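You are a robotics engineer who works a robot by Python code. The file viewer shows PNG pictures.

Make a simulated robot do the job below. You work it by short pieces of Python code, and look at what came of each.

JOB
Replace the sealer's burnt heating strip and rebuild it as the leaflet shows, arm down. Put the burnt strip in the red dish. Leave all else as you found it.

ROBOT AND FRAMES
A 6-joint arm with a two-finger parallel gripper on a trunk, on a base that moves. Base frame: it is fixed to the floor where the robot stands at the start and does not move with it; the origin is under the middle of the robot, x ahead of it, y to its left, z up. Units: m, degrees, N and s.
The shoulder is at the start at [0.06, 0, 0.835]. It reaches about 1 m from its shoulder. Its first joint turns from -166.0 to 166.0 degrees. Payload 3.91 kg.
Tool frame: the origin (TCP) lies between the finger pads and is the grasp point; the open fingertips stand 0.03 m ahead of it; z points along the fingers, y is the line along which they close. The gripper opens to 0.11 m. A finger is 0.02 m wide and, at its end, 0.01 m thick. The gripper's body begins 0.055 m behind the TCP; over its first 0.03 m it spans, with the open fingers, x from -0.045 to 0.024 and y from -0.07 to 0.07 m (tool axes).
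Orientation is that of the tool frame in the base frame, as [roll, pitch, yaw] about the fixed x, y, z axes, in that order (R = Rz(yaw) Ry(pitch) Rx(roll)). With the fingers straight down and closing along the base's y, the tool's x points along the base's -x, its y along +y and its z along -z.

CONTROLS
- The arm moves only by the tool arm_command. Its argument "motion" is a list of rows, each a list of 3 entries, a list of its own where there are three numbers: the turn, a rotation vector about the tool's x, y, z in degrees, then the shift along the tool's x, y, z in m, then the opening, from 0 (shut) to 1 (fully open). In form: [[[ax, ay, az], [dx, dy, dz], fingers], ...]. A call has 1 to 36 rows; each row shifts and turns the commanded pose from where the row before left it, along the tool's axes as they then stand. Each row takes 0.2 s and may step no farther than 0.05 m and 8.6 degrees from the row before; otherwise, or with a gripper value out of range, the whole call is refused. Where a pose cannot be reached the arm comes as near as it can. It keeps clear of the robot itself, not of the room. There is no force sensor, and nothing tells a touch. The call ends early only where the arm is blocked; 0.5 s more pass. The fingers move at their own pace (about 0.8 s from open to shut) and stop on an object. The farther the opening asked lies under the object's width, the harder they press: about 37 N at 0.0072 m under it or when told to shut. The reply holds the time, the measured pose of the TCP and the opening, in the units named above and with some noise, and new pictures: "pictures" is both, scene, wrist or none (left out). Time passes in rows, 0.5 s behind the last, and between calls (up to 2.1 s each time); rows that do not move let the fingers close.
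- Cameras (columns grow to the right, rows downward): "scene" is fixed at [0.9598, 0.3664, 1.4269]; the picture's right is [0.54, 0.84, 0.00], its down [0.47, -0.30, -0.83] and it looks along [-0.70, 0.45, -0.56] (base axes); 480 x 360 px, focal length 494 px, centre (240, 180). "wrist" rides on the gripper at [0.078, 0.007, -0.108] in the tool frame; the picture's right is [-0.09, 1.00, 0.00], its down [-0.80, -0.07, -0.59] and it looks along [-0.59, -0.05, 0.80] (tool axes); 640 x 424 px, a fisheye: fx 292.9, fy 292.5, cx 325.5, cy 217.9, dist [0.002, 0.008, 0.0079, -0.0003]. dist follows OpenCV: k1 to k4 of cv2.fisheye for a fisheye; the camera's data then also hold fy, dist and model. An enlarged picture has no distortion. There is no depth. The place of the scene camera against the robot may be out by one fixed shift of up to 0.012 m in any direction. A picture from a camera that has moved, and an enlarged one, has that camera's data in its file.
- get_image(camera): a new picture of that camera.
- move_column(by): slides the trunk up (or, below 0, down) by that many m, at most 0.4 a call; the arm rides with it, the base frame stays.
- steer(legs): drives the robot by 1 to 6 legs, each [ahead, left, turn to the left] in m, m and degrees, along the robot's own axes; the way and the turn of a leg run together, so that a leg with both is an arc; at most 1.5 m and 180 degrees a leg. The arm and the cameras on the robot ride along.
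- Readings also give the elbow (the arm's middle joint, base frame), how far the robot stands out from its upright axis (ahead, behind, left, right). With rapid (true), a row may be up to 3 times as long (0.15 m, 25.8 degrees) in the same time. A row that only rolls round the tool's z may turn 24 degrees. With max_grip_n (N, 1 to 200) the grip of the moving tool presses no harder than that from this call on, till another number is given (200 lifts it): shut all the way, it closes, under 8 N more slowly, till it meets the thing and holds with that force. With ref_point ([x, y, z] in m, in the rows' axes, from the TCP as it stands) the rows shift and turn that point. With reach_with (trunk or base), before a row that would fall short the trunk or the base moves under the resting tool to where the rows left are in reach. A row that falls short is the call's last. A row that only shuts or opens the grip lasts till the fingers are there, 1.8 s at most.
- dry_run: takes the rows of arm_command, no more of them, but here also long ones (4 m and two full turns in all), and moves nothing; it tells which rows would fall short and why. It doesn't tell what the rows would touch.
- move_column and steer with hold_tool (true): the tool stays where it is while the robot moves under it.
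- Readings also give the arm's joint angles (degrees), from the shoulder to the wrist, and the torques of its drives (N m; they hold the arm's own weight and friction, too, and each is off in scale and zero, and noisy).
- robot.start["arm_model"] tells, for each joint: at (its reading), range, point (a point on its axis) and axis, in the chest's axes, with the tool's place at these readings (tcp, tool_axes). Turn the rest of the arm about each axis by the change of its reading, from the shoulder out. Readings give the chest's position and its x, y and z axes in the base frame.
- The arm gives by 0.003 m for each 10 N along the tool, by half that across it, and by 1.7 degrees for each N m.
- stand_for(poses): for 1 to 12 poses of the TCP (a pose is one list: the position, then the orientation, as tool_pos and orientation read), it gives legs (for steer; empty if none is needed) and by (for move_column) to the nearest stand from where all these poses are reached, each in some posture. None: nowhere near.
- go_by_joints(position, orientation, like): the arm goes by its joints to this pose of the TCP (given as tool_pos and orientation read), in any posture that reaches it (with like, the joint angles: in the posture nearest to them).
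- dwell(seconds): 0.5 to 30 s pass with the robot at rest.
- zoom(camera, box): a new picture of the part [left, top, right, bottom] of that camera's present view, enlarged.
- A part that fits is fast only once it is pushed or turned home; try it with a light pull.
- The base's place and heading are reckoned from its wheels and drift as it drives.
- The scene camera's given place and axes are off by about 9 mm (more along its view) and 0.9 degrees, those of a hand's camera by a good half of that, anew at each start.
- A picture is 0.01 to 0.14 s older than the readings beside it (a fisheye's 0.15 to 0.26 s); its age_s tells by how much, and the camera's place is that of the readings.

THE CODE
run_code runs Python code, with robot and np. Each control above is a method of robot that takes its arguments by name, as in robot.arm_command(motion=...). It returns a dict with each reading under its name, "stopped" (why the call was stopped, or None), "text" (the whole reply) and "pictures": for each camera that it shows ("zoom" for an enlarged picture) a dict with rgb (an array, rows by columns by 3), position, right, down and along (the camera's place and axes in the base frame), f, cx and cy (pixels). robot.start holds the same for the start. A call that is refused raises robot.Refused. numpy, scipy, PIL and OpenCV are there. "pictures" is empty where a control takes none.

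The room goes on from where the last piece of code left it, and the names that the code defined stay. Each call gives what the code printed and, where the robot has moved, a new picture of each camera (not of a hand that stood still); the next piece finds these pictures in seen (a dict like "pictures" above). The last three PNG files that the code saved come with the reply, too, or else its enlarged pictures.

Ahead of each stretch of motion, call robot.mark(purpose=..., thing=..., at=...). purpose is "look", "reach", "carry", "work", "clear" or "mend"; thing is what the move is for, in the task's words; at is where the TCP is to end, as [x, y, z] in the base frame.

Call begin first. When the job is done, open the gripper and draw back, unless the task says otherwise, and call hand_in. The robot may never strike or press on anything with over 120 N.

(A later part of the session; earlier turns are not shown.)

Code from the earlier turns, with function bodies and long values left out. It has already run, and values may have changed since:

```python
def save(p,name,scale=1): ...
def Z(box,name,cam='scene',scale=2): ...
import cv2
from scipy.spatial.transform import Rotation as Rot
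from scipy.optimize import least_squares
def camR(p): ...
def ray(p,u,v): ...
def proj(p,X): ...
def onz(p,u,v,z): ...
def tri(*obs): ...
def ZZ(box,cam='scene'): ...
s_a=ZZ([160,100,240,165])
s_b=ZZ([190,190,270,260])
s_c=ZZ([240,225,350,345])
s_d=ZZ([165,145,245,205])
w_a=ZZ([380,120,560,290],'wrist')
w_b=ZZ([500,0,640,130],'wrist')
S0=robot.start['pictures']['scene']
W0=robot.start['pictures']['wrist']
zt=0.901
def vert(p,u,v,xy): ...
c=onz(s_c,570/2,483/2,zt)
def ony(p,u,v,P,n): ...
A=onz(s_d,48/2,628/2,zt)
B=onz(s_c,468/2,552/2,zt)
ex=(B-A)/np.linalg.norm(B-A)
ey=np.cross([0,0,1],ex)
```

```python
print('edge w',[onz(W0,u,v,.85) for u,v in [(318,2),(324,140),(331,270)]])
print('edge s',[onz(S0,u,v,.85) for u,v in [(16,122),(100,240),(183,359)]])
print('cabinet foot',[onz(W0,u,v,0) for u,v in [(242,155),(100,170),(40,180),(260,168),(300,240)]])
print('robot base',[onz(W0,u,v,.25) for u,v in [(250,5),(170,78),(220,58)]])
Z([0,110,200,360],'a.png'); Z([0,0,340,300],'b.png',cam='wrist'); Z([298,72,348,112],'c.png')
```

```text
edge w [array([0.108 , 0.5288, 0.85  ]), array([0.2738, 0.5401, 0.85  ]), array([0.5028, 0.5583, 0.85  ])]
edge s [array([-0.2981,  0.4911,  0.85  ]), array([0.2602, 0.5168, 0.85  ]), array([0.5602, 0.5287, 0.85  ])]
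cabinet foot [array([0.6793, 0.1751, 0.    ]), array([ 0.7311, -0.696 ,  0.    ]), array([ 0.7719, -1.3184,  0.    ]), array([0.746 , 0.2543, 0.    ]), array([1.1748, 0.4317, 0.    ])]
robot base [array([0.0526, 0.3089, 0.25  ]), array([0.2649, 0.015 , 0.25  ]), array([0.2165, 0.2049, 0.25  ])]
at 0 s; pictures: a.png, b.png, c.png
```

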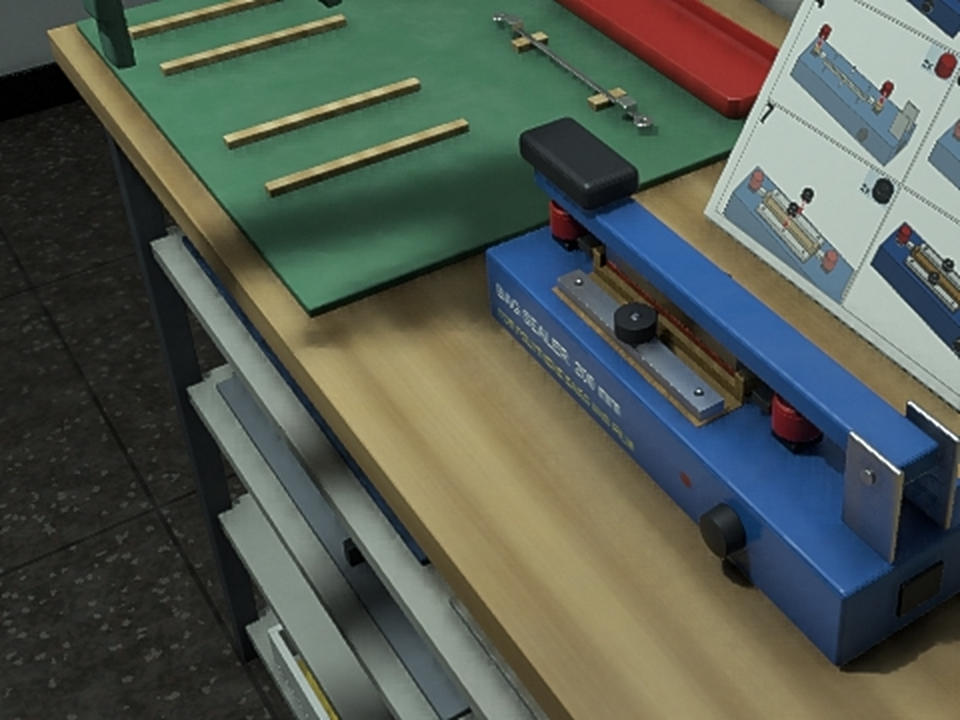

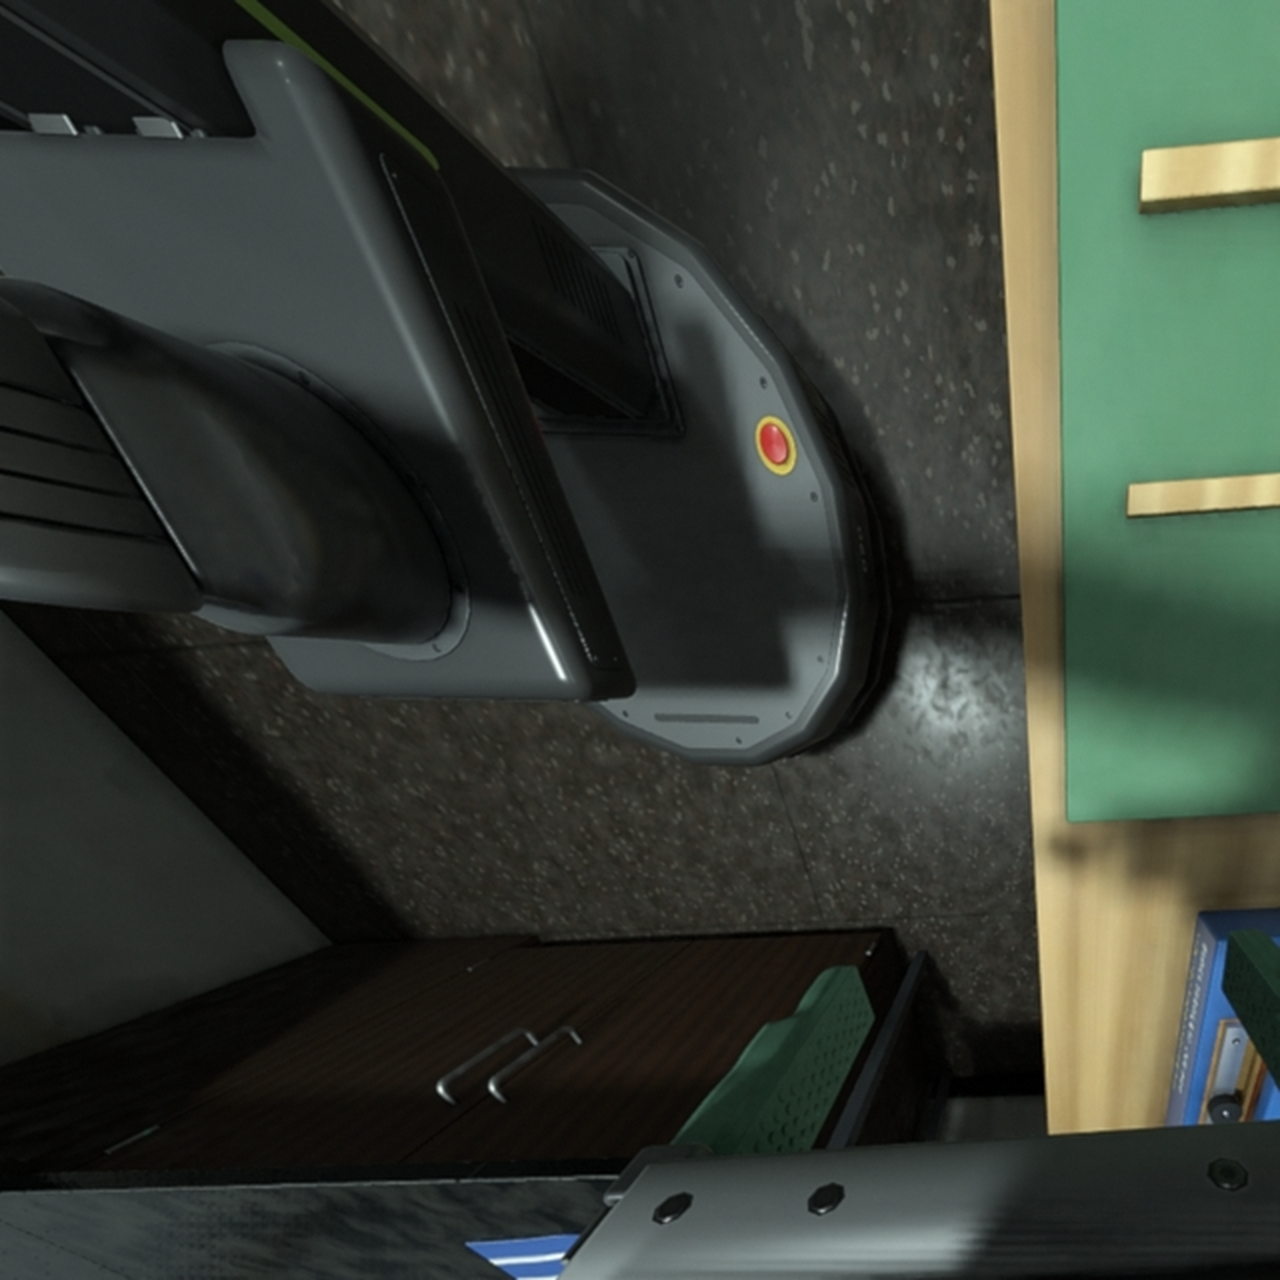

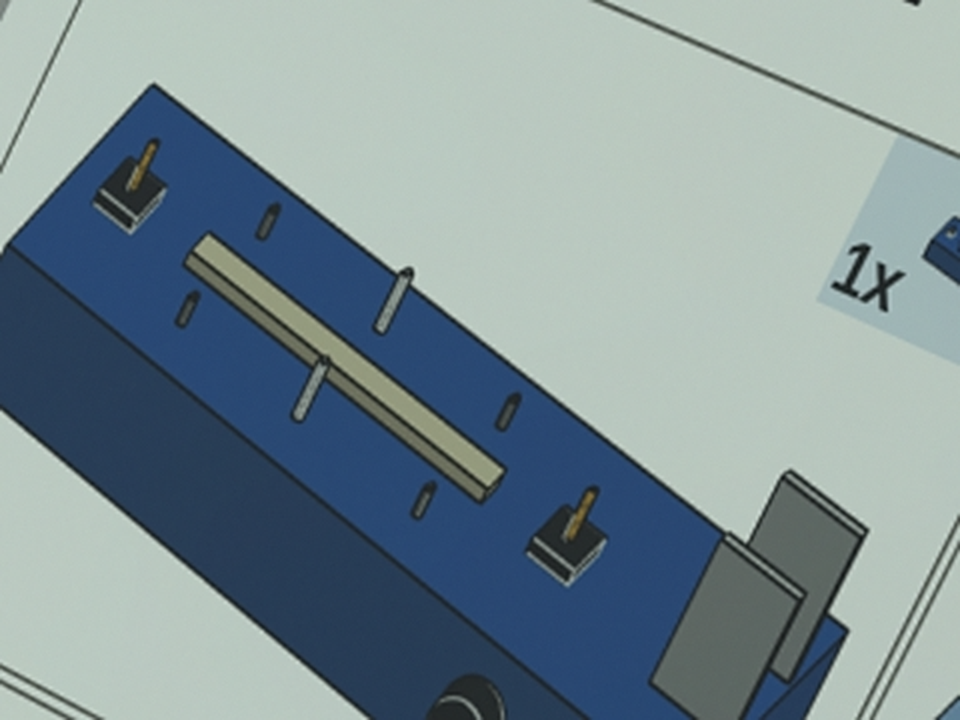

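```python
AM=robot.start['arm_model']
def fk_chest(q):
    p=np.array(AM['tcp']);R=np.array(AM['tool_axes']).T
    for i in range(6,-1,-1):
        a=np.array(AM['axis'][i])
        if not a.any(): continue
        Q=Rot.from_rotvec(a/np.linalg.norm(a)*np.radians(q[i]-AM['at'][i])).as_matrix()
        c=np.array(AM['point'][i]);p=c+Q@(p-c);R=Q@R
    return p,R
idx=[0,1,3,4,5,6]
lo=np.array([AM['range'][i][0] for i in idx]);hi=np.array([AM['range'][i][1] for i in idx])
def ik(P,R,chest,q0):
    def f(x):
        q=np.zeros(7);q[idx]=x;p,r=fk_chest(q)
        return np.r_[(p+chest-P)*100,Rot.from_matrix(r@R.T).as_rotvec()*20]
    s=least_squares(f,np.clip(np.array(q0)[idx],lo+.1,hi-.1),bounds=(lo,hi))
    q=np.zeros(7);q[idx]=s.x;return q,np.linalg.norm(s.fun)
def Rd(yaw=3.5,tilt=0):
    # fingers down, camera on the -x side; tilt>0: fingers point toward +x
    return (Rot.from_euler('z',yaw,degrees=True)*Rot.from_euler('y',-tilt,degrees=True)).as_matrix()@np.diag([-1.,1,-1])
ch=np.array([0.14,0.18,0.835+0.22])
q0=robot.start['joint angles']
for nm,P,R in [('handle45',[.305,.71,.96],Rd(3.5,45)),('handle20',[.305,.71,.96],Rd(3.5,20)),('mid',[.42,.715,1.17],Rd(3.5,45)),('top',[.70,.73,1.21],Rd(3.5,45)),('top60',[.70,.73,1.21],Rd(3.5,60)),('top30',[.70,.73,1.21],Rd(3.5,30)),
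   ('knob',[.405,.685,.945],Rd()),('cap2',[.52,.72,.945],Rd()),('dish',[.11,.93,.92],Rd()),('dish2',[-.07,.92,.92],Rd()),('strip',[.11,.85,.89],Rd()),('strip2',[-.065,.84,.89],Rd()),('st1',[-.2,.63,.9],Rd()),('mat',[.15,.58,.89],Rd())]:
    q,e=ik(np.array(P),R,ch,q0);print(nm,q.round(0),round(e,2))
r=robot.get_image(camera='wrist');print(r.keys());print(r['text'])
for i in range(4):
    p=robot.get_image(camera='wrist')['pictures']['wrist'];print(p['position'],p['along'],p['right'])
```

```text
handle45 [-98.  48.   0.  91. -54.  60. 132.] 0.0
handle20 [-93.  44.   0.  86. -25.  53. 105.] 0.0
mid [-87.  33.   0.  77. -48.  71. 100.] 0.0
top [-61.  48.   0.  44. -41.  66.  68.] 0.0
top60 [-62.  46.   0.  57. -63.  56.  86.] 0.0
top30 [-59.  53.   0.  28. -25.  82.  55.] 0.0
knob [-75.  46.   0.  78.  -0.  56.  71.] 0.0
cap2 [-65.  54.   0.  61.  -0.  65.  62.] 0.0
dish [-102.   75.    0.   22.    0.   83.   98.] 0.0
dish2 [-115.   84.    0.    2.    0.   94.  111.] 0.1
strip [-103.   64.    0.   50.    0.   66.  100.] 0.0
strip2 [-117.   69.    0.   39.    0.   72.  114.] 0.0
st1 [-138.   55.    0.   68.    0.   57.  134.] 0.0
mat [-106.   40.    0.  106.    0.   35.  103.] 0.0
dict_keys(['stopped', 'text', 'taken', 'pictures'])
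taken
[0.1412 0.5381 1.1911] [ 0.5946  0.0177 -0.8038] [-0.031   0.9995 -0.0009]
[0.1412 0.5381 1.1911] [ 0.5946  0.0177 -0.8038] [-0.031   0.9995 -0.0009]
[0.1412 0.5381 1.1911] [ 0.5946  0.0177 -0.8038] [-0.031   0.9995 -0.0009]
[0.1412 0.5381 1.1911] [ 0.5946  0.0177 -0.8038] [-0.031   0.9995 -0.0009]
at 0 s; pictures: none, as the robot has not moved
```

```python
LOG=[]
def brief(r):
    print({k:r[k] for k in ['stopped','time','tool_pos','orientation','gripper_width'] if k in r}); print('  q',r.get('joint angles'),'tq',r.get('joint torques'))
robot.mark(purpose='reach',thing="sealer's arm",at=[0.36,0.72,1.08])
r=robot.steer(legs=[[0.14,0.18,0]]); print(r['text']); LOG.append(r)
r=robot.move_column(by=0.22,hold_tool=True); print(r['text']); LOG.append(r)
```

```text
time: 2.0
tool_pos: [0.3633, 0.7214, 1.0811]
orientation: [-179.9, 0.0, -173.2]
gripper_width: 0.1101
joint angles: [-80.1, 34.4, 0.0, 36.7, 0.0, 108.9, 73.2]
joint torques: [-1.25, -24.41, -2.72, -11.43, -1.14, 0.03, 0.16]
elbow: [0.2362, 0.3775, 1.2175]
trunk travel left (down, up): [-0.25, 0.29]
robot x, y, heading: [0.1381, 0.1795, -0.3]
stands out: [0.28, 0.28, 0.612, 0.28]
chest position: [0.1407, 0.1813, 0.8347]
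chest axes: [[1.0, -0.0011, 0.0001], [0.0011, 1.0, -0.0019], [-0.0001, 0.0019, 1.0]]
time: 5.7
tool_pos: [0.3617, 0.7207, 1.0797]
orientation: [-179.9, 0.0, -173.2]
gripper_width: 0.1101
joint angles: [-80.1, 37.5, 0.0, 66.9, 0.0, 75.6, 73.2]
joint torques: [-1.23, -26.0, -2.24, -10.85, -1.13, 0.07, 0.25]
elbow: [0.2389, 0.3968, 1.4221]
trunk travel left (down, up): [-0.47, 0.07]
robot x, y, heading: [0.1382, 0.1796, -0.3]
stands out: [0.28, 0.28, 0.612, 0.28]
chest position: [0.1409, 0.1815, 1.0514]
chest axes: [[1.0, -0.001, 0.0001], [0.001, 1.0, -0.0019], [-0.0001, 0.0019, 1.0]]
at 6 s; pictures: scene, wrist
```

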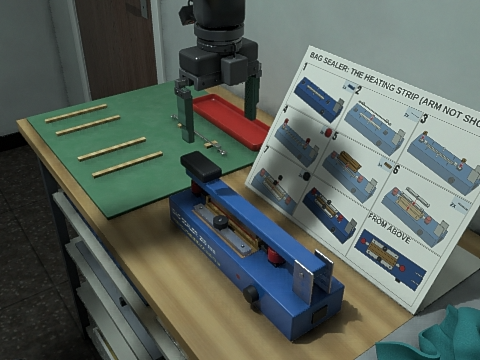

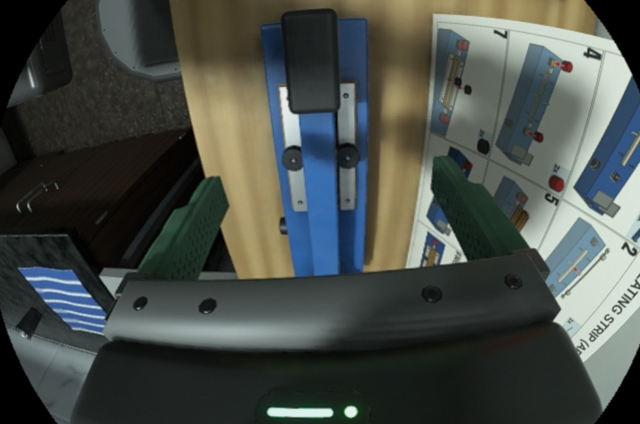

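```python
W1=seen['wrist'];S1=seen['scene']
print({k:v for k,v in W1.items() if k!='rgb'})
w1a=Z([245,0,385,140],'a.png','wrist',1.5); w1b=Z([255,100,385,230],'b.png','wrist',1.5); s1a=Z([165,70,275,152],'c.png')
```

```text
{'position': array([0.2838, 0.7181, 1.189 ]), 'right': array([-0.0291,  0.9995, -0.0042]), 'down': array([0.8032, 0.0258, 0.5951]), 'along': array([ 0.595 ,  0.0139, -0.8036]), 'f': 292.9, 'cx': 325.5, 'cy': 217.9, 'fy': 292.5, 'dist': array([ 0.002 ,  0.008 ,  0.0079, -0.0003]), 'model': 'fisheye', 'age_s': 0.177}
at 6 s; pictures: a.png, b.png, c.png
```

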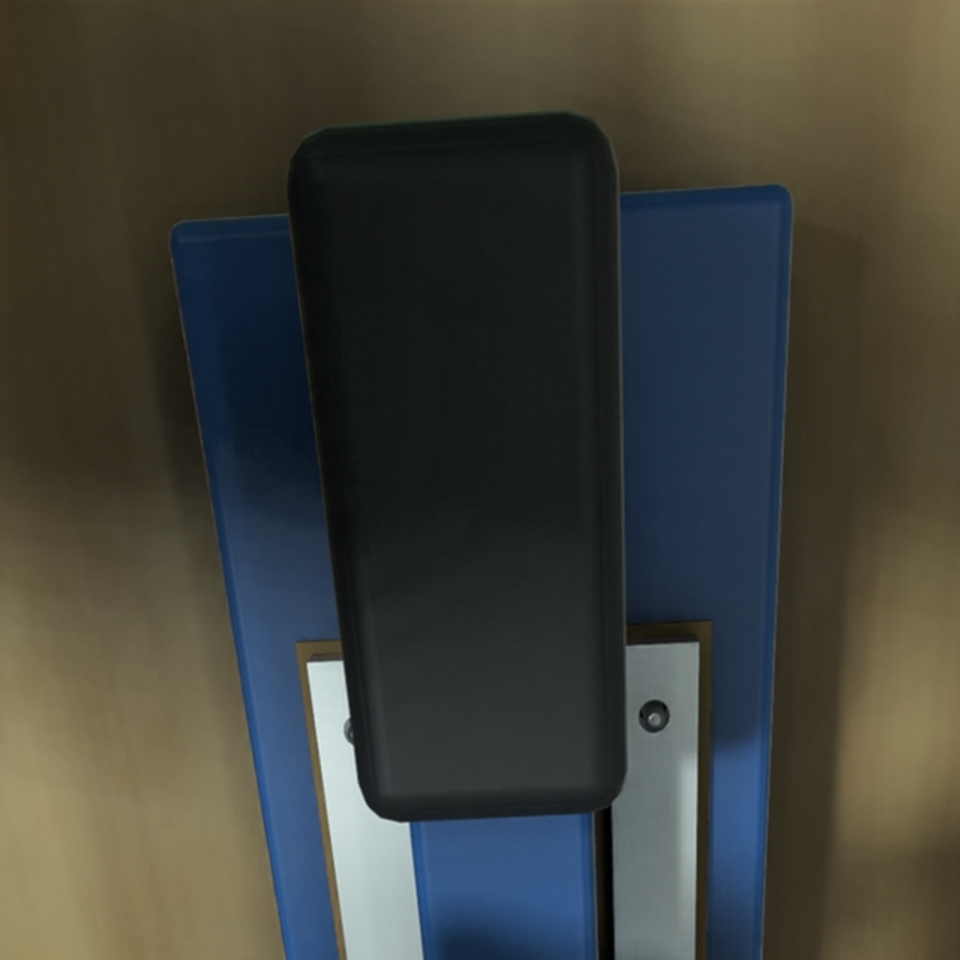

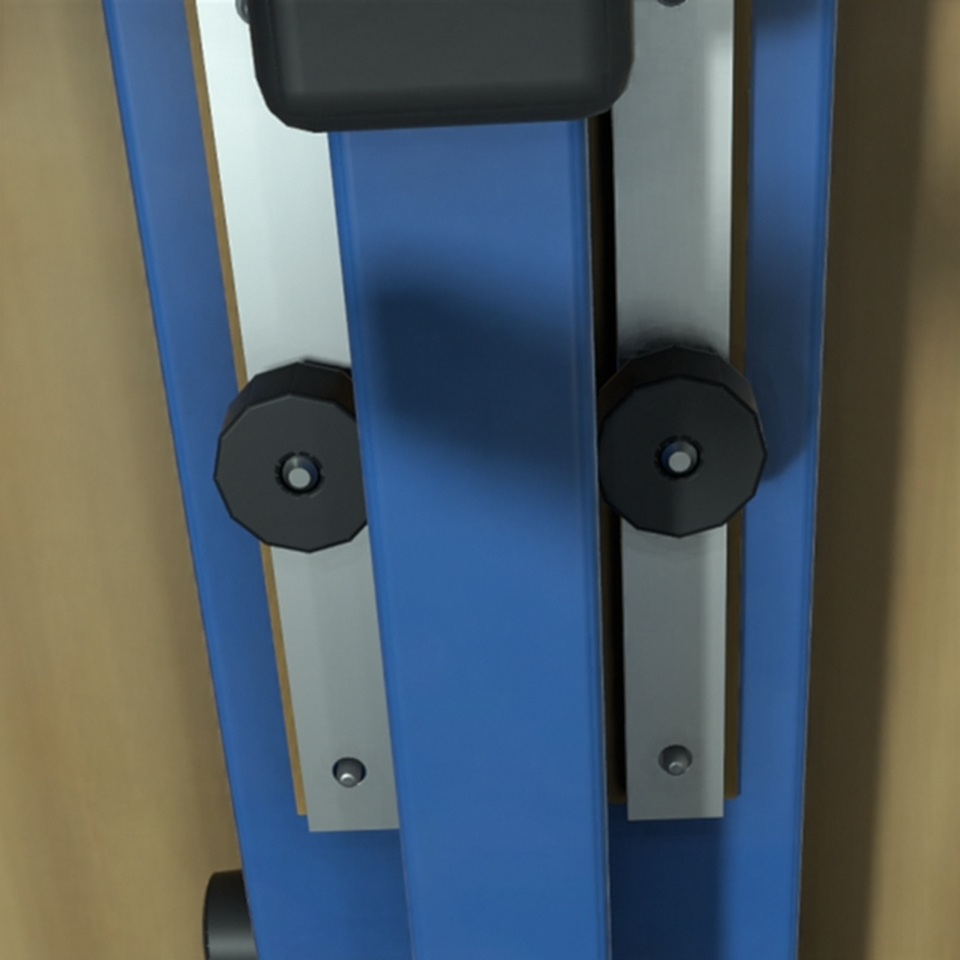

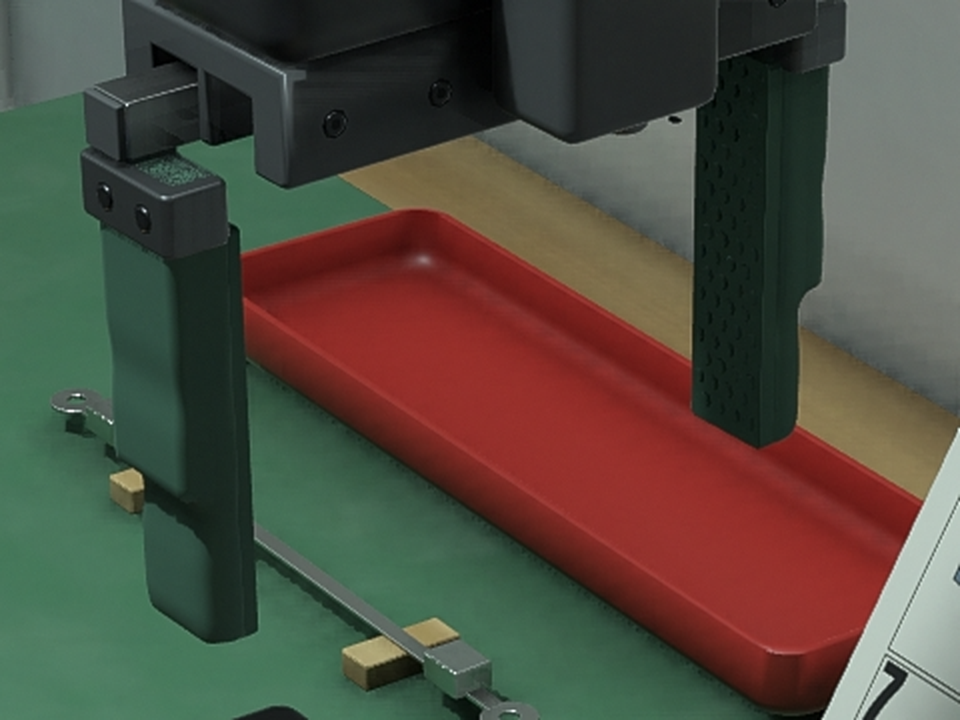

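```python
f1=Z([180,160,250,230],'a.png','wrist',1.5); f2=Z([415,140,485,210],'b.png','wrist',1.5); s1b=Z([215,75,275,125],'c.png')
```

```text
at 6 s; pictures: a.png, b.png, c.png
```

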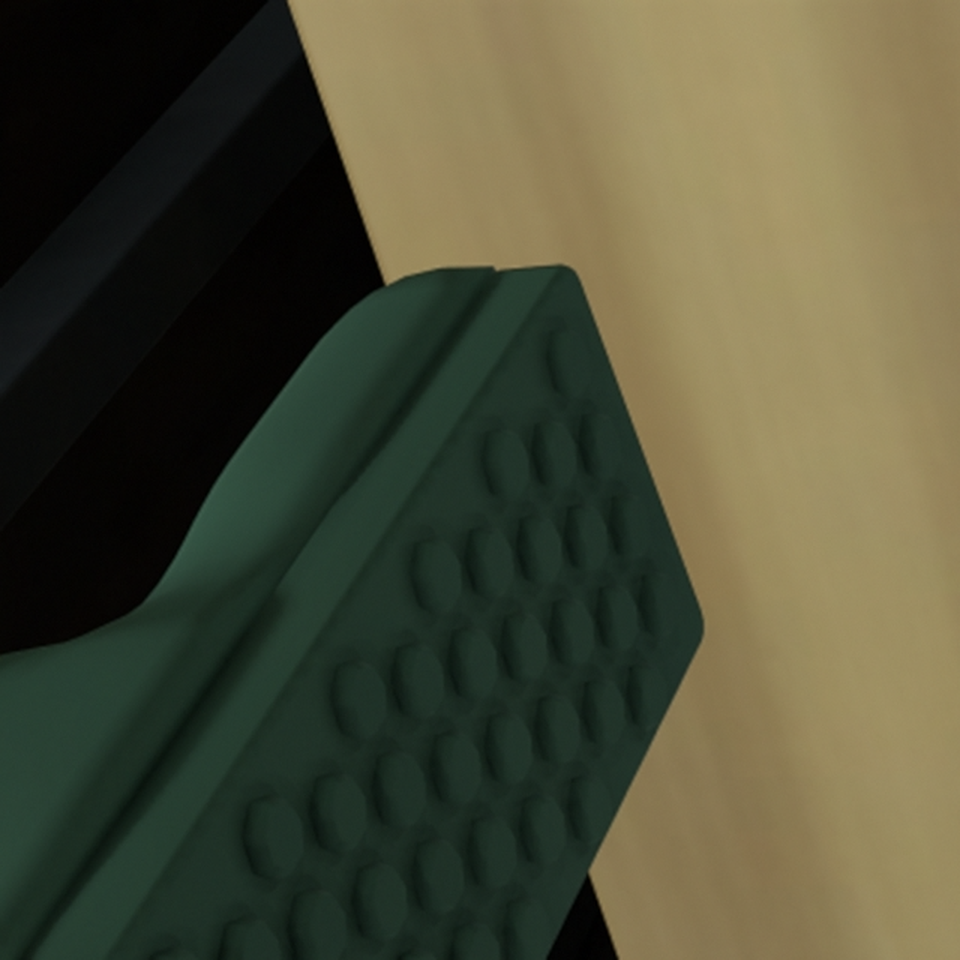

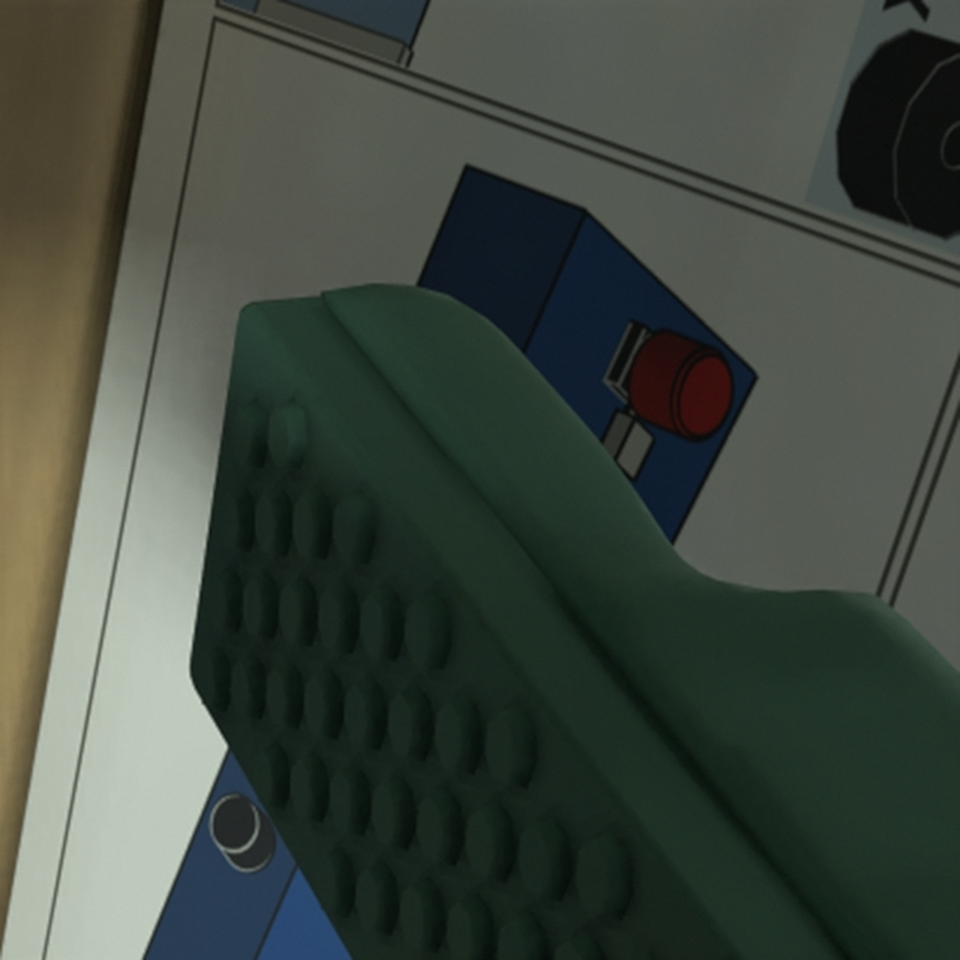

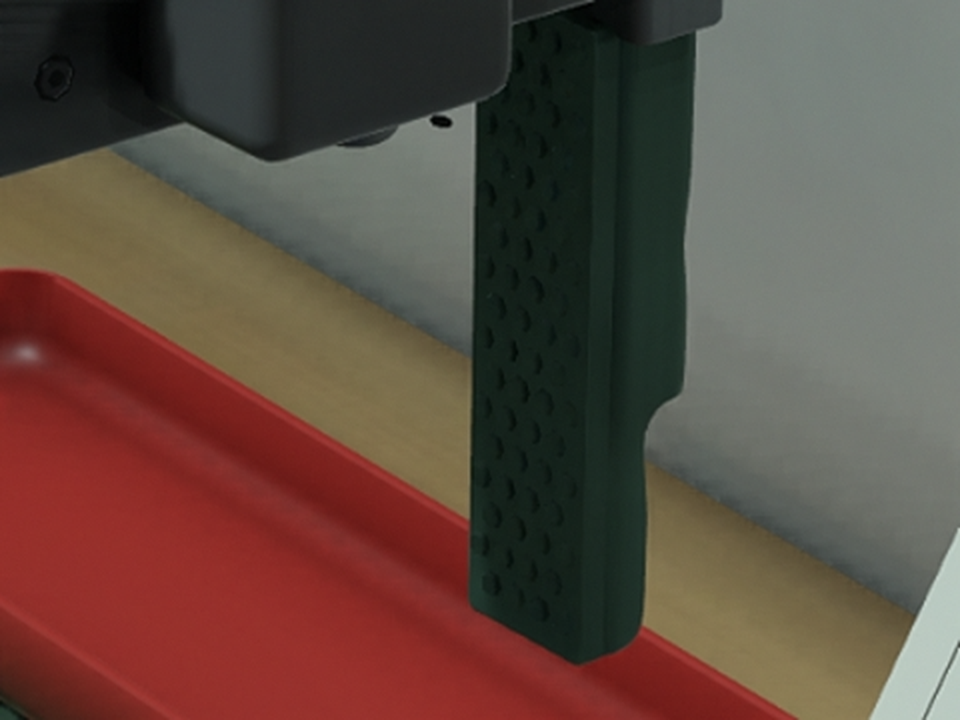

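```python
for p in [W1,w1a,w1b,f1,f2]: print(p['position'],p['right'],p['along'],p['age_s'])
def Rof(o): return Rot.from_euler('xyz',o,degrees=True).as_matrix()
for r,p in [(robot.start,W0),(LOG[-1],W1)]:
    R=Rof(r['orientation']);print(R.T@(p['position']-np.array(r['tool_pos'])),(R.T@camR(p)).T.ravel())
    pc,Rc=fk_chest(r['joint angles']);C=np.array(r['chest axes']).T
    print(' fk',C@pc+np.array(r['chest position']),r['tool_pos'])
```

```text
[0.2838 0.7181 1.189 ] [-0.0291  0.9995 -0.0042] [ 0.595   0.0139 -0.8036] 0.177
[0.2838 0.7181 1.189 ] [-0.0291  0.9995 -0.0042] [ 0.595   0.0139 -0.8036] 0.177
[0.2838 0.7181 1.189 ] [-0.0291  0.9995 -0.0042] [ 0.595   0.0139 -0.8036] 0.177
[0.2838 0.7181 1.189 ] [-0.0291  0.9995 -0.0042] [ 0.595   0.0139 -0.8036] 0.177
[0.2838 0.7181 1.189 ] [-0.0291  0.9995 -0.0042] [ 0.595   0.0139 -0.8036] 0.177
[ 0.0789  0.0061 -0.1094] [-0.0876  0.9961 -0.0008 -0.8008 -0.0709 -0.5948 -0.5925 -0.0514  0.8039]
 fk [0.2204 0.5381 1.0824] [0.2203, 0.5412, 1.0817]
[ 0.0777  0.0065 -0.1093] [-0.0894  0.9959  0.0025 -0.8006 -0.0705 -0.595  -0.5925 -0.0552  0.8037]
 fk [0.3616 0.7186 1.0801] [0.3617, 0.7207, 1.0797]
at 6 s; pictures: none, as the robot has not moved
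```

```python
def T4(p,R):
    T=np.eye(4);T[:3,:3]=R;T[:3,3]=p;return T
def dT(x): return T4(x[:3],Rot.from_rotvec(x[3:6]).as_matrix())
def orth(R): u,s,v=np.linalg.svd(R);return u@v
MN=T4([0.0783,0.0063,-0.1090],orth(np.array([[-0.0885,0.996,0.0008],[-0.8007,-0.0707,-0.5949],[-0.5925,-0.0533,0.8038]]).T))
SN=T4(S0['position'],orth(camR(S0)))
def camT(p): return T4(p['position'],orth(camR(p)))
def Tavg(Ts,w=None):
    return T4(np.average([T[:3,3] for T in Ts],axis=0,weights=w),Rot.from_matrix([T[:3,:3] for T in Ts]).mean(weights=w).as_matrix())
def toolT(r): return T4(r['tool_pos'],Rof(r['orientation']))
def nrm(p,u,v):
    o,d=ray(p,u,v); c=camR(p).T@d; return c/np.linalg.norm(c)
ST={}   # station -> (T, sigma6)
OBS=[]  # (cam, station, point, dir in cam, sigma rad)
PT={}   # world point guesses
def station(name,T,sp=0.0006,sr=0.12):
    ST[name]=(T,np.r_[np.ones(3)*sp,np.ones(3)*np.radians(sr)])
def ob(cam,st,p,sc,sig=1.5,**pts):
    for k,(u,v) in pts.items(): OBS.append((cam,st,k,nrm(p,u/sc,v/sc),sig/sc/p['f']+1e-4))
station('0',Tavg([toolT(robot.start),camT(W0)@np.linalg.inv(MN)]));ST['0'][1][[0,1,5]]=[.003,.003,np.radians(.3)]
station('1',Tavg([toolT(LOG[-1]),camT(W1)@np.linalg.inv(MN)]))
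ob('s',None,s_b,2,studF=(385,301),pinFL=(182,176),pinFR=(610,570),barFLo=(105,170),barFRo=(617,645),barFRi=(700,603),barFLi=(185,138),covFL=(85,210),covFR=(607,703))
ob('s',None,s_a,2,ringR=(740,574),ringL=(189,171),blkR=(645,450),blkL=(345,234))
ob('w','0',w_a,2,studF=(287,957),pinFL=(317,739),covFL=(271,673),barFLo=(288,697))
ob('w','0',w_b,2,ringR=(611,1004),blkR=(1212,3) if False else (770,786),blkL=(1212,3))
ob('w','1',w1a,1.5,barFLo=(308,661),covFL=(296,642),pinBL=(655,718))
ob('w','1',w1b,1.5,studF=(300,477),studB=(679,461),pinFR=(346,777),pinBR=(675,765),barFRo=(309,831),covFR=(298,815))
ob('w','1',f1,1.5,4,Tmp=(574,263),Tmm=(707,628)); ob('w','1',f2,1.5,4,Tpp=(243,303),Tpm=(188,680))
ob('s','1',s1b,2,3,Tpp=(470,606),Tpm=(578,666)); ob('s','1',s1a,2,3,Tmm=(257,635))
FIT={}
EXTRA=[]
def ba(verbose=True):
    sts=list(ST); cnt={}
    for o in OBS:
        if o[2][0]!='T': cnt.setdefault(o[2],set()).add((o[0],o[1] if o[0]=='w' else None))
    pts=[k for k in cnt if len(cnt[k])>1]
    obs=[o for o in OBS if o[2][0]=='T' or o[2] in pts]
    def pose(o,M,S,Ts): return S if o[0]=='s' else Ts[o[1]]@M
    T0={s:ST[s][0] for s in sts}
    P0=[]
    for k in pts:
        A=np.zeros((3,3));b=np.zeros(3)
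        for o in obs:
            if o[2]==k:
                C=pose(o,FIT.get('M',MN),FIT.get('S',SN),T0);d=C[:3,:3]@o[3];Mx=np.eye(3)-np.outer(d,d);A+=Mx;b+=Mx@C[:3,3]
        P0.append(np.linalg.solve(A,b))
    n=14+6*len(sts)
    def un(x):
        return MN@dT(x[:6]),SN@dT(x[6:12]),{s:ST[s][0]@dT(x[14+6*i:20+6*i]) for i,s in enumerate(sts)},dict(zip(pts,x[n:].reshape(-1,3)))
    def f(x,detail=False):
        M,S,Ts,P=un(x);res=[];
        for o in obs:
            k=o[2]
            if k[0]=='T':
                w=float(k[3:] or 110.1)/2000
                X=(Ts[o[1]]@np.array([(1 if k[2]=='p' else -1)*(0.01+x[12]),(1 if k[1]=='p' else -1)*w,0.03+x[13],1]))[:3]
            else: X=P[k]
            C=pose(o,M,S,Ts);c=C[:3,:3].T@(X-C[:3,3]);c/=np.linalg.norm(c)
            res.append((c-o[3])/o[4])
        if detail: return res
        res+= [x[:3]/.004,x[3:6]/np.radians(.5),x[6:9]/.01,x[9:12]/np.radians(.8),[x[12]/.001,x[13]/.0007]]
        res+=[x[14+6*i:20+6*i]/ST[s][1] for i,s in enumerate(sts)]
        for e in EXTRA: res.append(np.atleast_1d(e(P,Ts)))
        return np.concatenate(res)
    s=least_squares(f,np.r_[np.zeros(n),np.ravel(P0)],x_scale=1e-3,loss='soft_l1',f_scale=2)
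    M,S,Ts,P=un(s.x);cov=np.linalg.inv(s.jac.T@s.jac);sd=np.sqrt(np.diag(cov))
    FIT.update(M=M,S=S,Ts=Ts,P=P,x=s.x)
    if verbose:
        print('cost',round(s.cost,1),'mount',s.x[:3]*1e3,np.degrees(s.x[3:6]),'sd',sd[:3]*1e3,np.degrees(sd[3:6]));print('scene',s.x[6:9]*1e3,np.degrees(s.x[9:12]),'finger',s.x[12:14]*1e3)
        for i,k in enumerate(pts): print(' ',k,P[k],(sd[n+3*i:n+3*i+3]*1e3).round(1))
        print('bad',[(o[0],o[1],o[2],round(float(np.linalg.norm(e)),1)) for o,e in zip(obs,f(s.x,True)) if np.linalg.norm(e)>2.5])
        print('stations',{k:((s.x[14+6*i:17+6*i]*1e3).round(1).tolist(),np.degrees(s.x[17+6*i:20+6*i]).round(2).tolist()) for i,k in enumerate(sts)})
def fix(p,T=None):
    q=dict(p)
    C=FIT['S'] if T is None else T@FIT['M']
    q.update(position=C[:3,3],right=C[:3,0],down=C[:3,1],along=C[:3,2]);return q
ba()
```

```text
cost 10.1 mount [ 0.9741 -1.2629 10.2817] [-0.2206 -0.4024  0.4618] sd [0.8436 1.0551 0.6575] [0.3727 0.2795 0.1119]
scene [ 5.6163  5.3362 22.325 ] [-0.02    0.2163 -0.5433] finger [-0.3746 -0.2429]
  studF [0.413  0.6891 0.9204] [1.2 0.9 1.5]
  pinFL [0.3532 0.6853 0.9075] [1.2 1.  1.5]
  pinFR [0.4721 0.6927 0.9079] [1.3 1.1 1.7]
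  barFLo [0.3426 0.6766 0.9054] [1.2 0.9 1.5]
  barFRo [0.4845 0.6859 0.9059] [1.4 1.1 1.7]
  covFL [0.341  0.6736 0.8976] [1.2 1.  1.6]
  covFR [0.4869 0.6831 0.8978] [1.4 1.2 1.8]
  ringR [0.1439 0.8536 0.8586] [2.3 2.3 3.1]
  blkR [0.0879 0.8641 0.8569] [2.8 2.7 3.6]
  blkL [-0.0322  0.8569  0.8559] [4.8 3.6 5. ]
bad []
stations {'0': ([-2.6, 1.9, -0.1], [0.01, -0.04, -0.09]), '1': ([0.1, -0.1, 0.0], [-0.01, 0.03, 0.03])}
at 6 s; pictures: none, as the robot has not moved
```

```python
T1=FIT['Ts']['1'];P=FIT['P']
a=fix(w1a,T1);sd_=fix(s_d);sc_=fix(s_c)
H=[]
for s,w in [((462,355),(372,805)),((192,145),(302,145)),((392,72),(603,130)),((672,282),(615,795))]:
    X,e=tri((sd_,s[0]/2,s[1]/2),(a,w[0]/1.5,w[1]/1.5));print(X,e);H.append(X)
print('handle top centre',np.mean(H,0), 'bottom',vert(sd_,478/2,460/2,H[0][:2]))
zt=0.8972
A=onz(sd_,48/2,628/2,zt);B=onz(sc_,468/2,552/2,zt);C=onz(sc_,777/2,368/2,zt);print(A,B,C, onz(a,172/1.5,226/1.5,zt),onz(a,790/1.5,188/1.5,zt))
ex=P['covFR']-P['covFL'];ex[2]=0;ex/=np.linalg.norm(ex);ey=np.cross([0,0,1],ex);print('yaw',np.degrees(np.arctan2(ex[1],ex[0])),np.degrees(np.arctan2(*(B-A)[[1,0]])))
b=fix(w1b,T1);sB=onz(b,679/1.5,461/1.5,P['studF'][2]);print('studB',sB,np.linalg.norm(sB-P['studF']))
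O=(sB+P['studF'])/2;O[2]=zt;print('O',O)
c=onz(sc_,465/2,395/2,zt);c2=onz(sc_,565/2,483/2,zt);print('cheek',c,c2,(c-O)@ey,(c2-O)@ey)
pv=ony(sc_,515/2,303/2,c-ey*0.003,ey);print('pin head',pv,(pv-O)@ex)
print('arm end top corner',ony(sc_,665/2,243/2,O+ey*.015,ey))
print('handle local',(np.mean(H,0)-O)@ex,(np.mean(H,0)-O)@ey)
print('table',vert(sc_,455/2,700/2,B[:2]))
```

```text
[0.3493 0.6942 0.968 ] [0.0002, 0.0002]
[0.2763 0.6899 0.9651] [0.0002, 0.0002]
[0.2743 0.7241 0.9658] [0.0001, 0.0001]
[0.3473 0.7289 0.9672] [0.0001, 0.0001]
handle top centre [0.3118 0.7093 0.9665] bottom [0.3502 0.6959 0.9506]
[0.2859 0.6574 0.8972] [0.6163 0.6795 0.8972] [0.6108 0.7753 0.8972] [0.2824 0.6593 0.8972] [0.276  0.7549 0.8972]
yaw 3.692632787346785 3.8332439828888996
studB [0.4095 0.7421 0.9204] 0.0531478037562783
O [0.4113 0.7156 0.8972]
cheek [0.5788 0.7074 0.8972] [0.6121 0.7103 0.8972] -0.019001561830574772 -0.018262354941586522
pin head [0.5946 0.7054 0.9411] 0.18228466865050685
arm end top corner [0.6006 0.7429 0.9453]
handle local -0.09968562318938472 8.543664577841483e-05
table [0.6167 0.6799 0.8471]
at 6 s; pictures: none, as the robot has not moved
```

```python
YAW=3.75
EX=np.array([np.cos(np.radians(YAW)),np.sin(np.radians(YAW)),0]);EY=np.cross([0,0,1],EX);EZ=np.array([0,0,1.])
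def L(x,y,z): return O+EX*x+EY*y+EZ*z
def loc(X): d=np.asarray(X)-O; return np.array([d@EX,d@EY,d[2]])
CMD={'T':ST['1'][0].copy(),'g':1.0}
def plan(wps,acc=0.018,T0=None,g0=None):
    T0=CMD['T'] if T0 is None else T0
    g=CMD['g'] if g0 is None else g0
    Ps=[T0[:3,3]];Rs=[Rot.from_matrix(T0[:3,:3])];V=[];G=[];B=[0]
    for w in wps:
        Ps.append(np.array(w['p'],float) if 'p' in w else Ps[-1]);Rs.append(Rot.from_matrix(w['R']) if 'R' in w else Rs[-1])
        V.append(w.get('v',0.048)); g=w['g']/0.11 if 'g' in w else g; G.append(min(g,1.));B.append(w.get('r',0.03))
    n=len(wps);B[-1]=0
    ln=[max(np.linalg.norm(Ps[i+1]-Ps[i]),1e-6) for i in range(n)]
    def at(i,t): return Ps[i]+t*(Ps[i+1]-Ps[i]), Rs[i]*Rot.from_rotvec(t*(Rs[i].inv()*Rs[i+1]).as_rotvec())
    D=[]
    for i in range(n):
        a=min(B[i]/ln[i],.5);b=1-min(B[i+1]/ln[i],.5)
        for t in np.linspace(a,b,40): D.append((*at(i,t),V[i],G[i]))
        if i<n-1 and B[i+1]>0:
            c=min(B[i+1]/ln[i+1],.5);p0,r0=at(i,b);p2,r2=at(i+1,c);r1=Rs[i+1]
            u0=(r1.inv()*r0).as_rotvec();u2=(r1.inv()*r2).as_rotvec()
            for t in np.linspace(0,1,22)[1:-1]:
                D.append(((1-t)**2*p0+2*t*(1-t)*Ps[i+1]+t*t*p2, r1*Rot.from_rotvec((1-t)**2*u0+t*t*u2),max(V[i],V[i+1]),G[i] if t<.5 else G[i+1]))
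    ds=np.array([max(np.linalg.norm(D[k+1][0]-D[k][0]),np.degrees((D[k][1].inv()*D[k+1][1]).magnitude())*0.048/8.2,1e-9) for k in range(len(D)-1)])
    v=np.array([d[2] for d in D]);v[0]=min(v[0],acc*.6);v[-1]=min(v[-1],acc*.3)
    for k in range(1,len(v)): v[k]=min(v[k],np.sqrt(v[k-1]**2+2*acc*ds[k-1]))
    for k in range(len(v)-2,-1,-1): v[k]=min(v[k],np.sqrt(v[k+1]**2+2*acc*ds[k]))
    tt=np.r_[0,np.cumsum(ds/((v[1:]+v[:-1])/2))];N=max(1,int(np.ceil(tt[-1]-1e-6)))
    out=[]
    for t in np.linspace(0,tt[-1],N+1)[1:]:
        k=min(np.searchsorted(tt,t,side='right')-1,len(D)-2);f=(t-tt[k])/max(tt[k+1]-tt[k],1e-12)
        out.append((T4(D[k][0]+f*(D[k+1][0]-D[k][0]),(D[k][1]*Rot.from_rotvec(f*(D[k][1].inv()*D[k+1][1]).as_rotvec())).as_matrix()),D[k+1][3]))
    return out
def torows(seq,T=None):
    T=CMD['T'] if T is None else T;rows=[]
    for Tn,g in seq:
        d=np.linalg.inv(T)@Tn
        rows.append([np.degrees(Rot.from_matrix(d[:3,:3]).as_rotvec()).round(5).tolist(),d[:3,3].round(7).tolist(),float(g)]);T=Tn
    return rows
HIST=[]
def err(Tm,Tc): return (Tm[:3,3]-Tc[:3,3])*1e3,np.degrees(Rot.from_matrix(Tm[:3,:3]@Tc[:3,:3].T).as_rotvec())
def run(seq,quiet=False,**kw):
    for k in range(0,len(seq),36):
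        part=seq[k:k+36]
        r=robot.arm_command(motion=torows(part),**kw)
        CMD['T'],CMD['g']=part[-1][0].copy(),part[-1][1]
        HIST.append((CMD['T'].copy(),r));CMD['r']=r
        e=err(toolT(r),CMD['T'])
        if not quiet or r['stopped']: print('t',r['time'],'rows',len(part),'pos',r['tool_pos'],'w',r['gripper_width'],'err mm',e[0].round(1),'deg',e[1].round(2),'tq',r['joint torques'])
        if r['stopped']:
            print(r['text']); raise RuntimeError('stopped')
    return r
def go(*wps,**kw): return run(plan(list(wps)),**kw)
def grip(w,**kw): return run([(CMD['T'].copy(),w/0.11)],**kw)
Gp=L(-0.0997,0,0.958-O[2]);Rh=Rd(YAW,45)
pg=Gp-Rh[:,2]*0.012
pre=pg-Rh[:,2]*0.055
seq=plan([dict(p=pre,R=Rh,g=0.07)])
print(robot.dry_run(motion=torows(seq))['text'])
robot.mark(purpose='reach',thing="sealer's arm",at=pg.tolist())
r=run(seq);print(r['text'])
```

```text
every row is in reach
t 8.2 rows 8 pos [0.2643, 0.705, 1.0074] w 0.0701 err mm [-0.2 -1.   2. ] deg [0.21 0.01 0.26] tq [-0.64, -24.8, -2.44, -8.1, -1.27, 0.35, 0.12]
time: 8.2
tool_pos: [0.2643, 0.705, 1.0074]
orientation: [179.7, 45.0, -176.2]
gripper_width: 0.0701
joint angles: [-103.6, 42.8, 0.0, 90.7, -49.7, 66.0, 128.9]
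joint torques: [-0.64, -24.8, -2.44, -8.1, -1.27, 0.35, 0.12]
elbow: [0.1386, 0.4301, 1.4047]
joints allow a turn about the tool's z of: [40.0, -300.0]
trunk travel left (down, up): [-0.47, 0.07]
robot x, y, heading: [0.1382, 0.1796, -0.3]
stands out: [0.28, 0.28, 0.579, 0.28]
chest position: [0.1402, 0.1822, 1.0516]
chest axes: [[1.0, -0.001, 0.0008], [0.001, 1.0, -0.0018], [-0.0008, 0.0018, 1.0]]
at 8 s; pictures: scene, wrist
```

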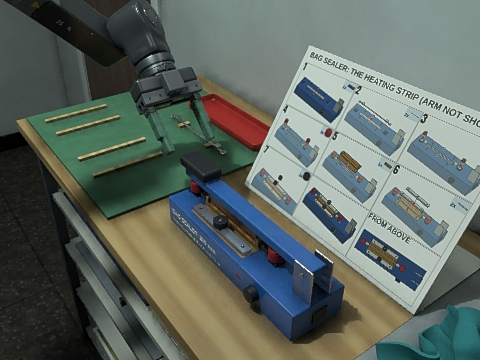

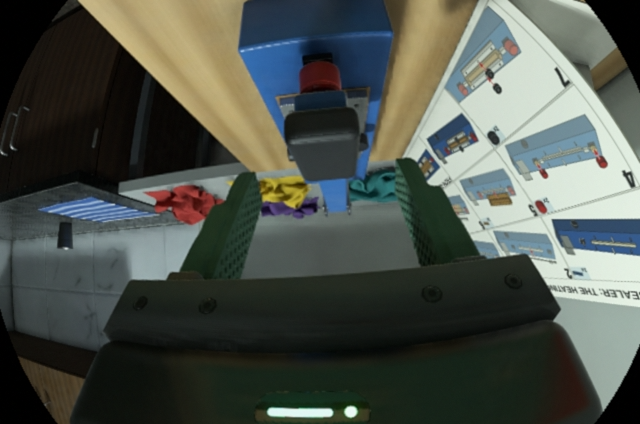

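```python
W2=seen['wrist'];print(err(camT(W2)@np.linalg.inv(MN),CMD['T']))
w2a=Z([260,40,390,170],'a.png','wrist',1.5); w2b=Z([230,100,430,260],'b.png','wrist',1.5); s2a=Z([145,110,225,170],'c.png')
```

```text
(array([ 0.2018, -1.8912,  2.7855]), array([0.2871, 0.1054, 0.2638]))
at 8 s; pictures: a.png, b.png, c.png
```

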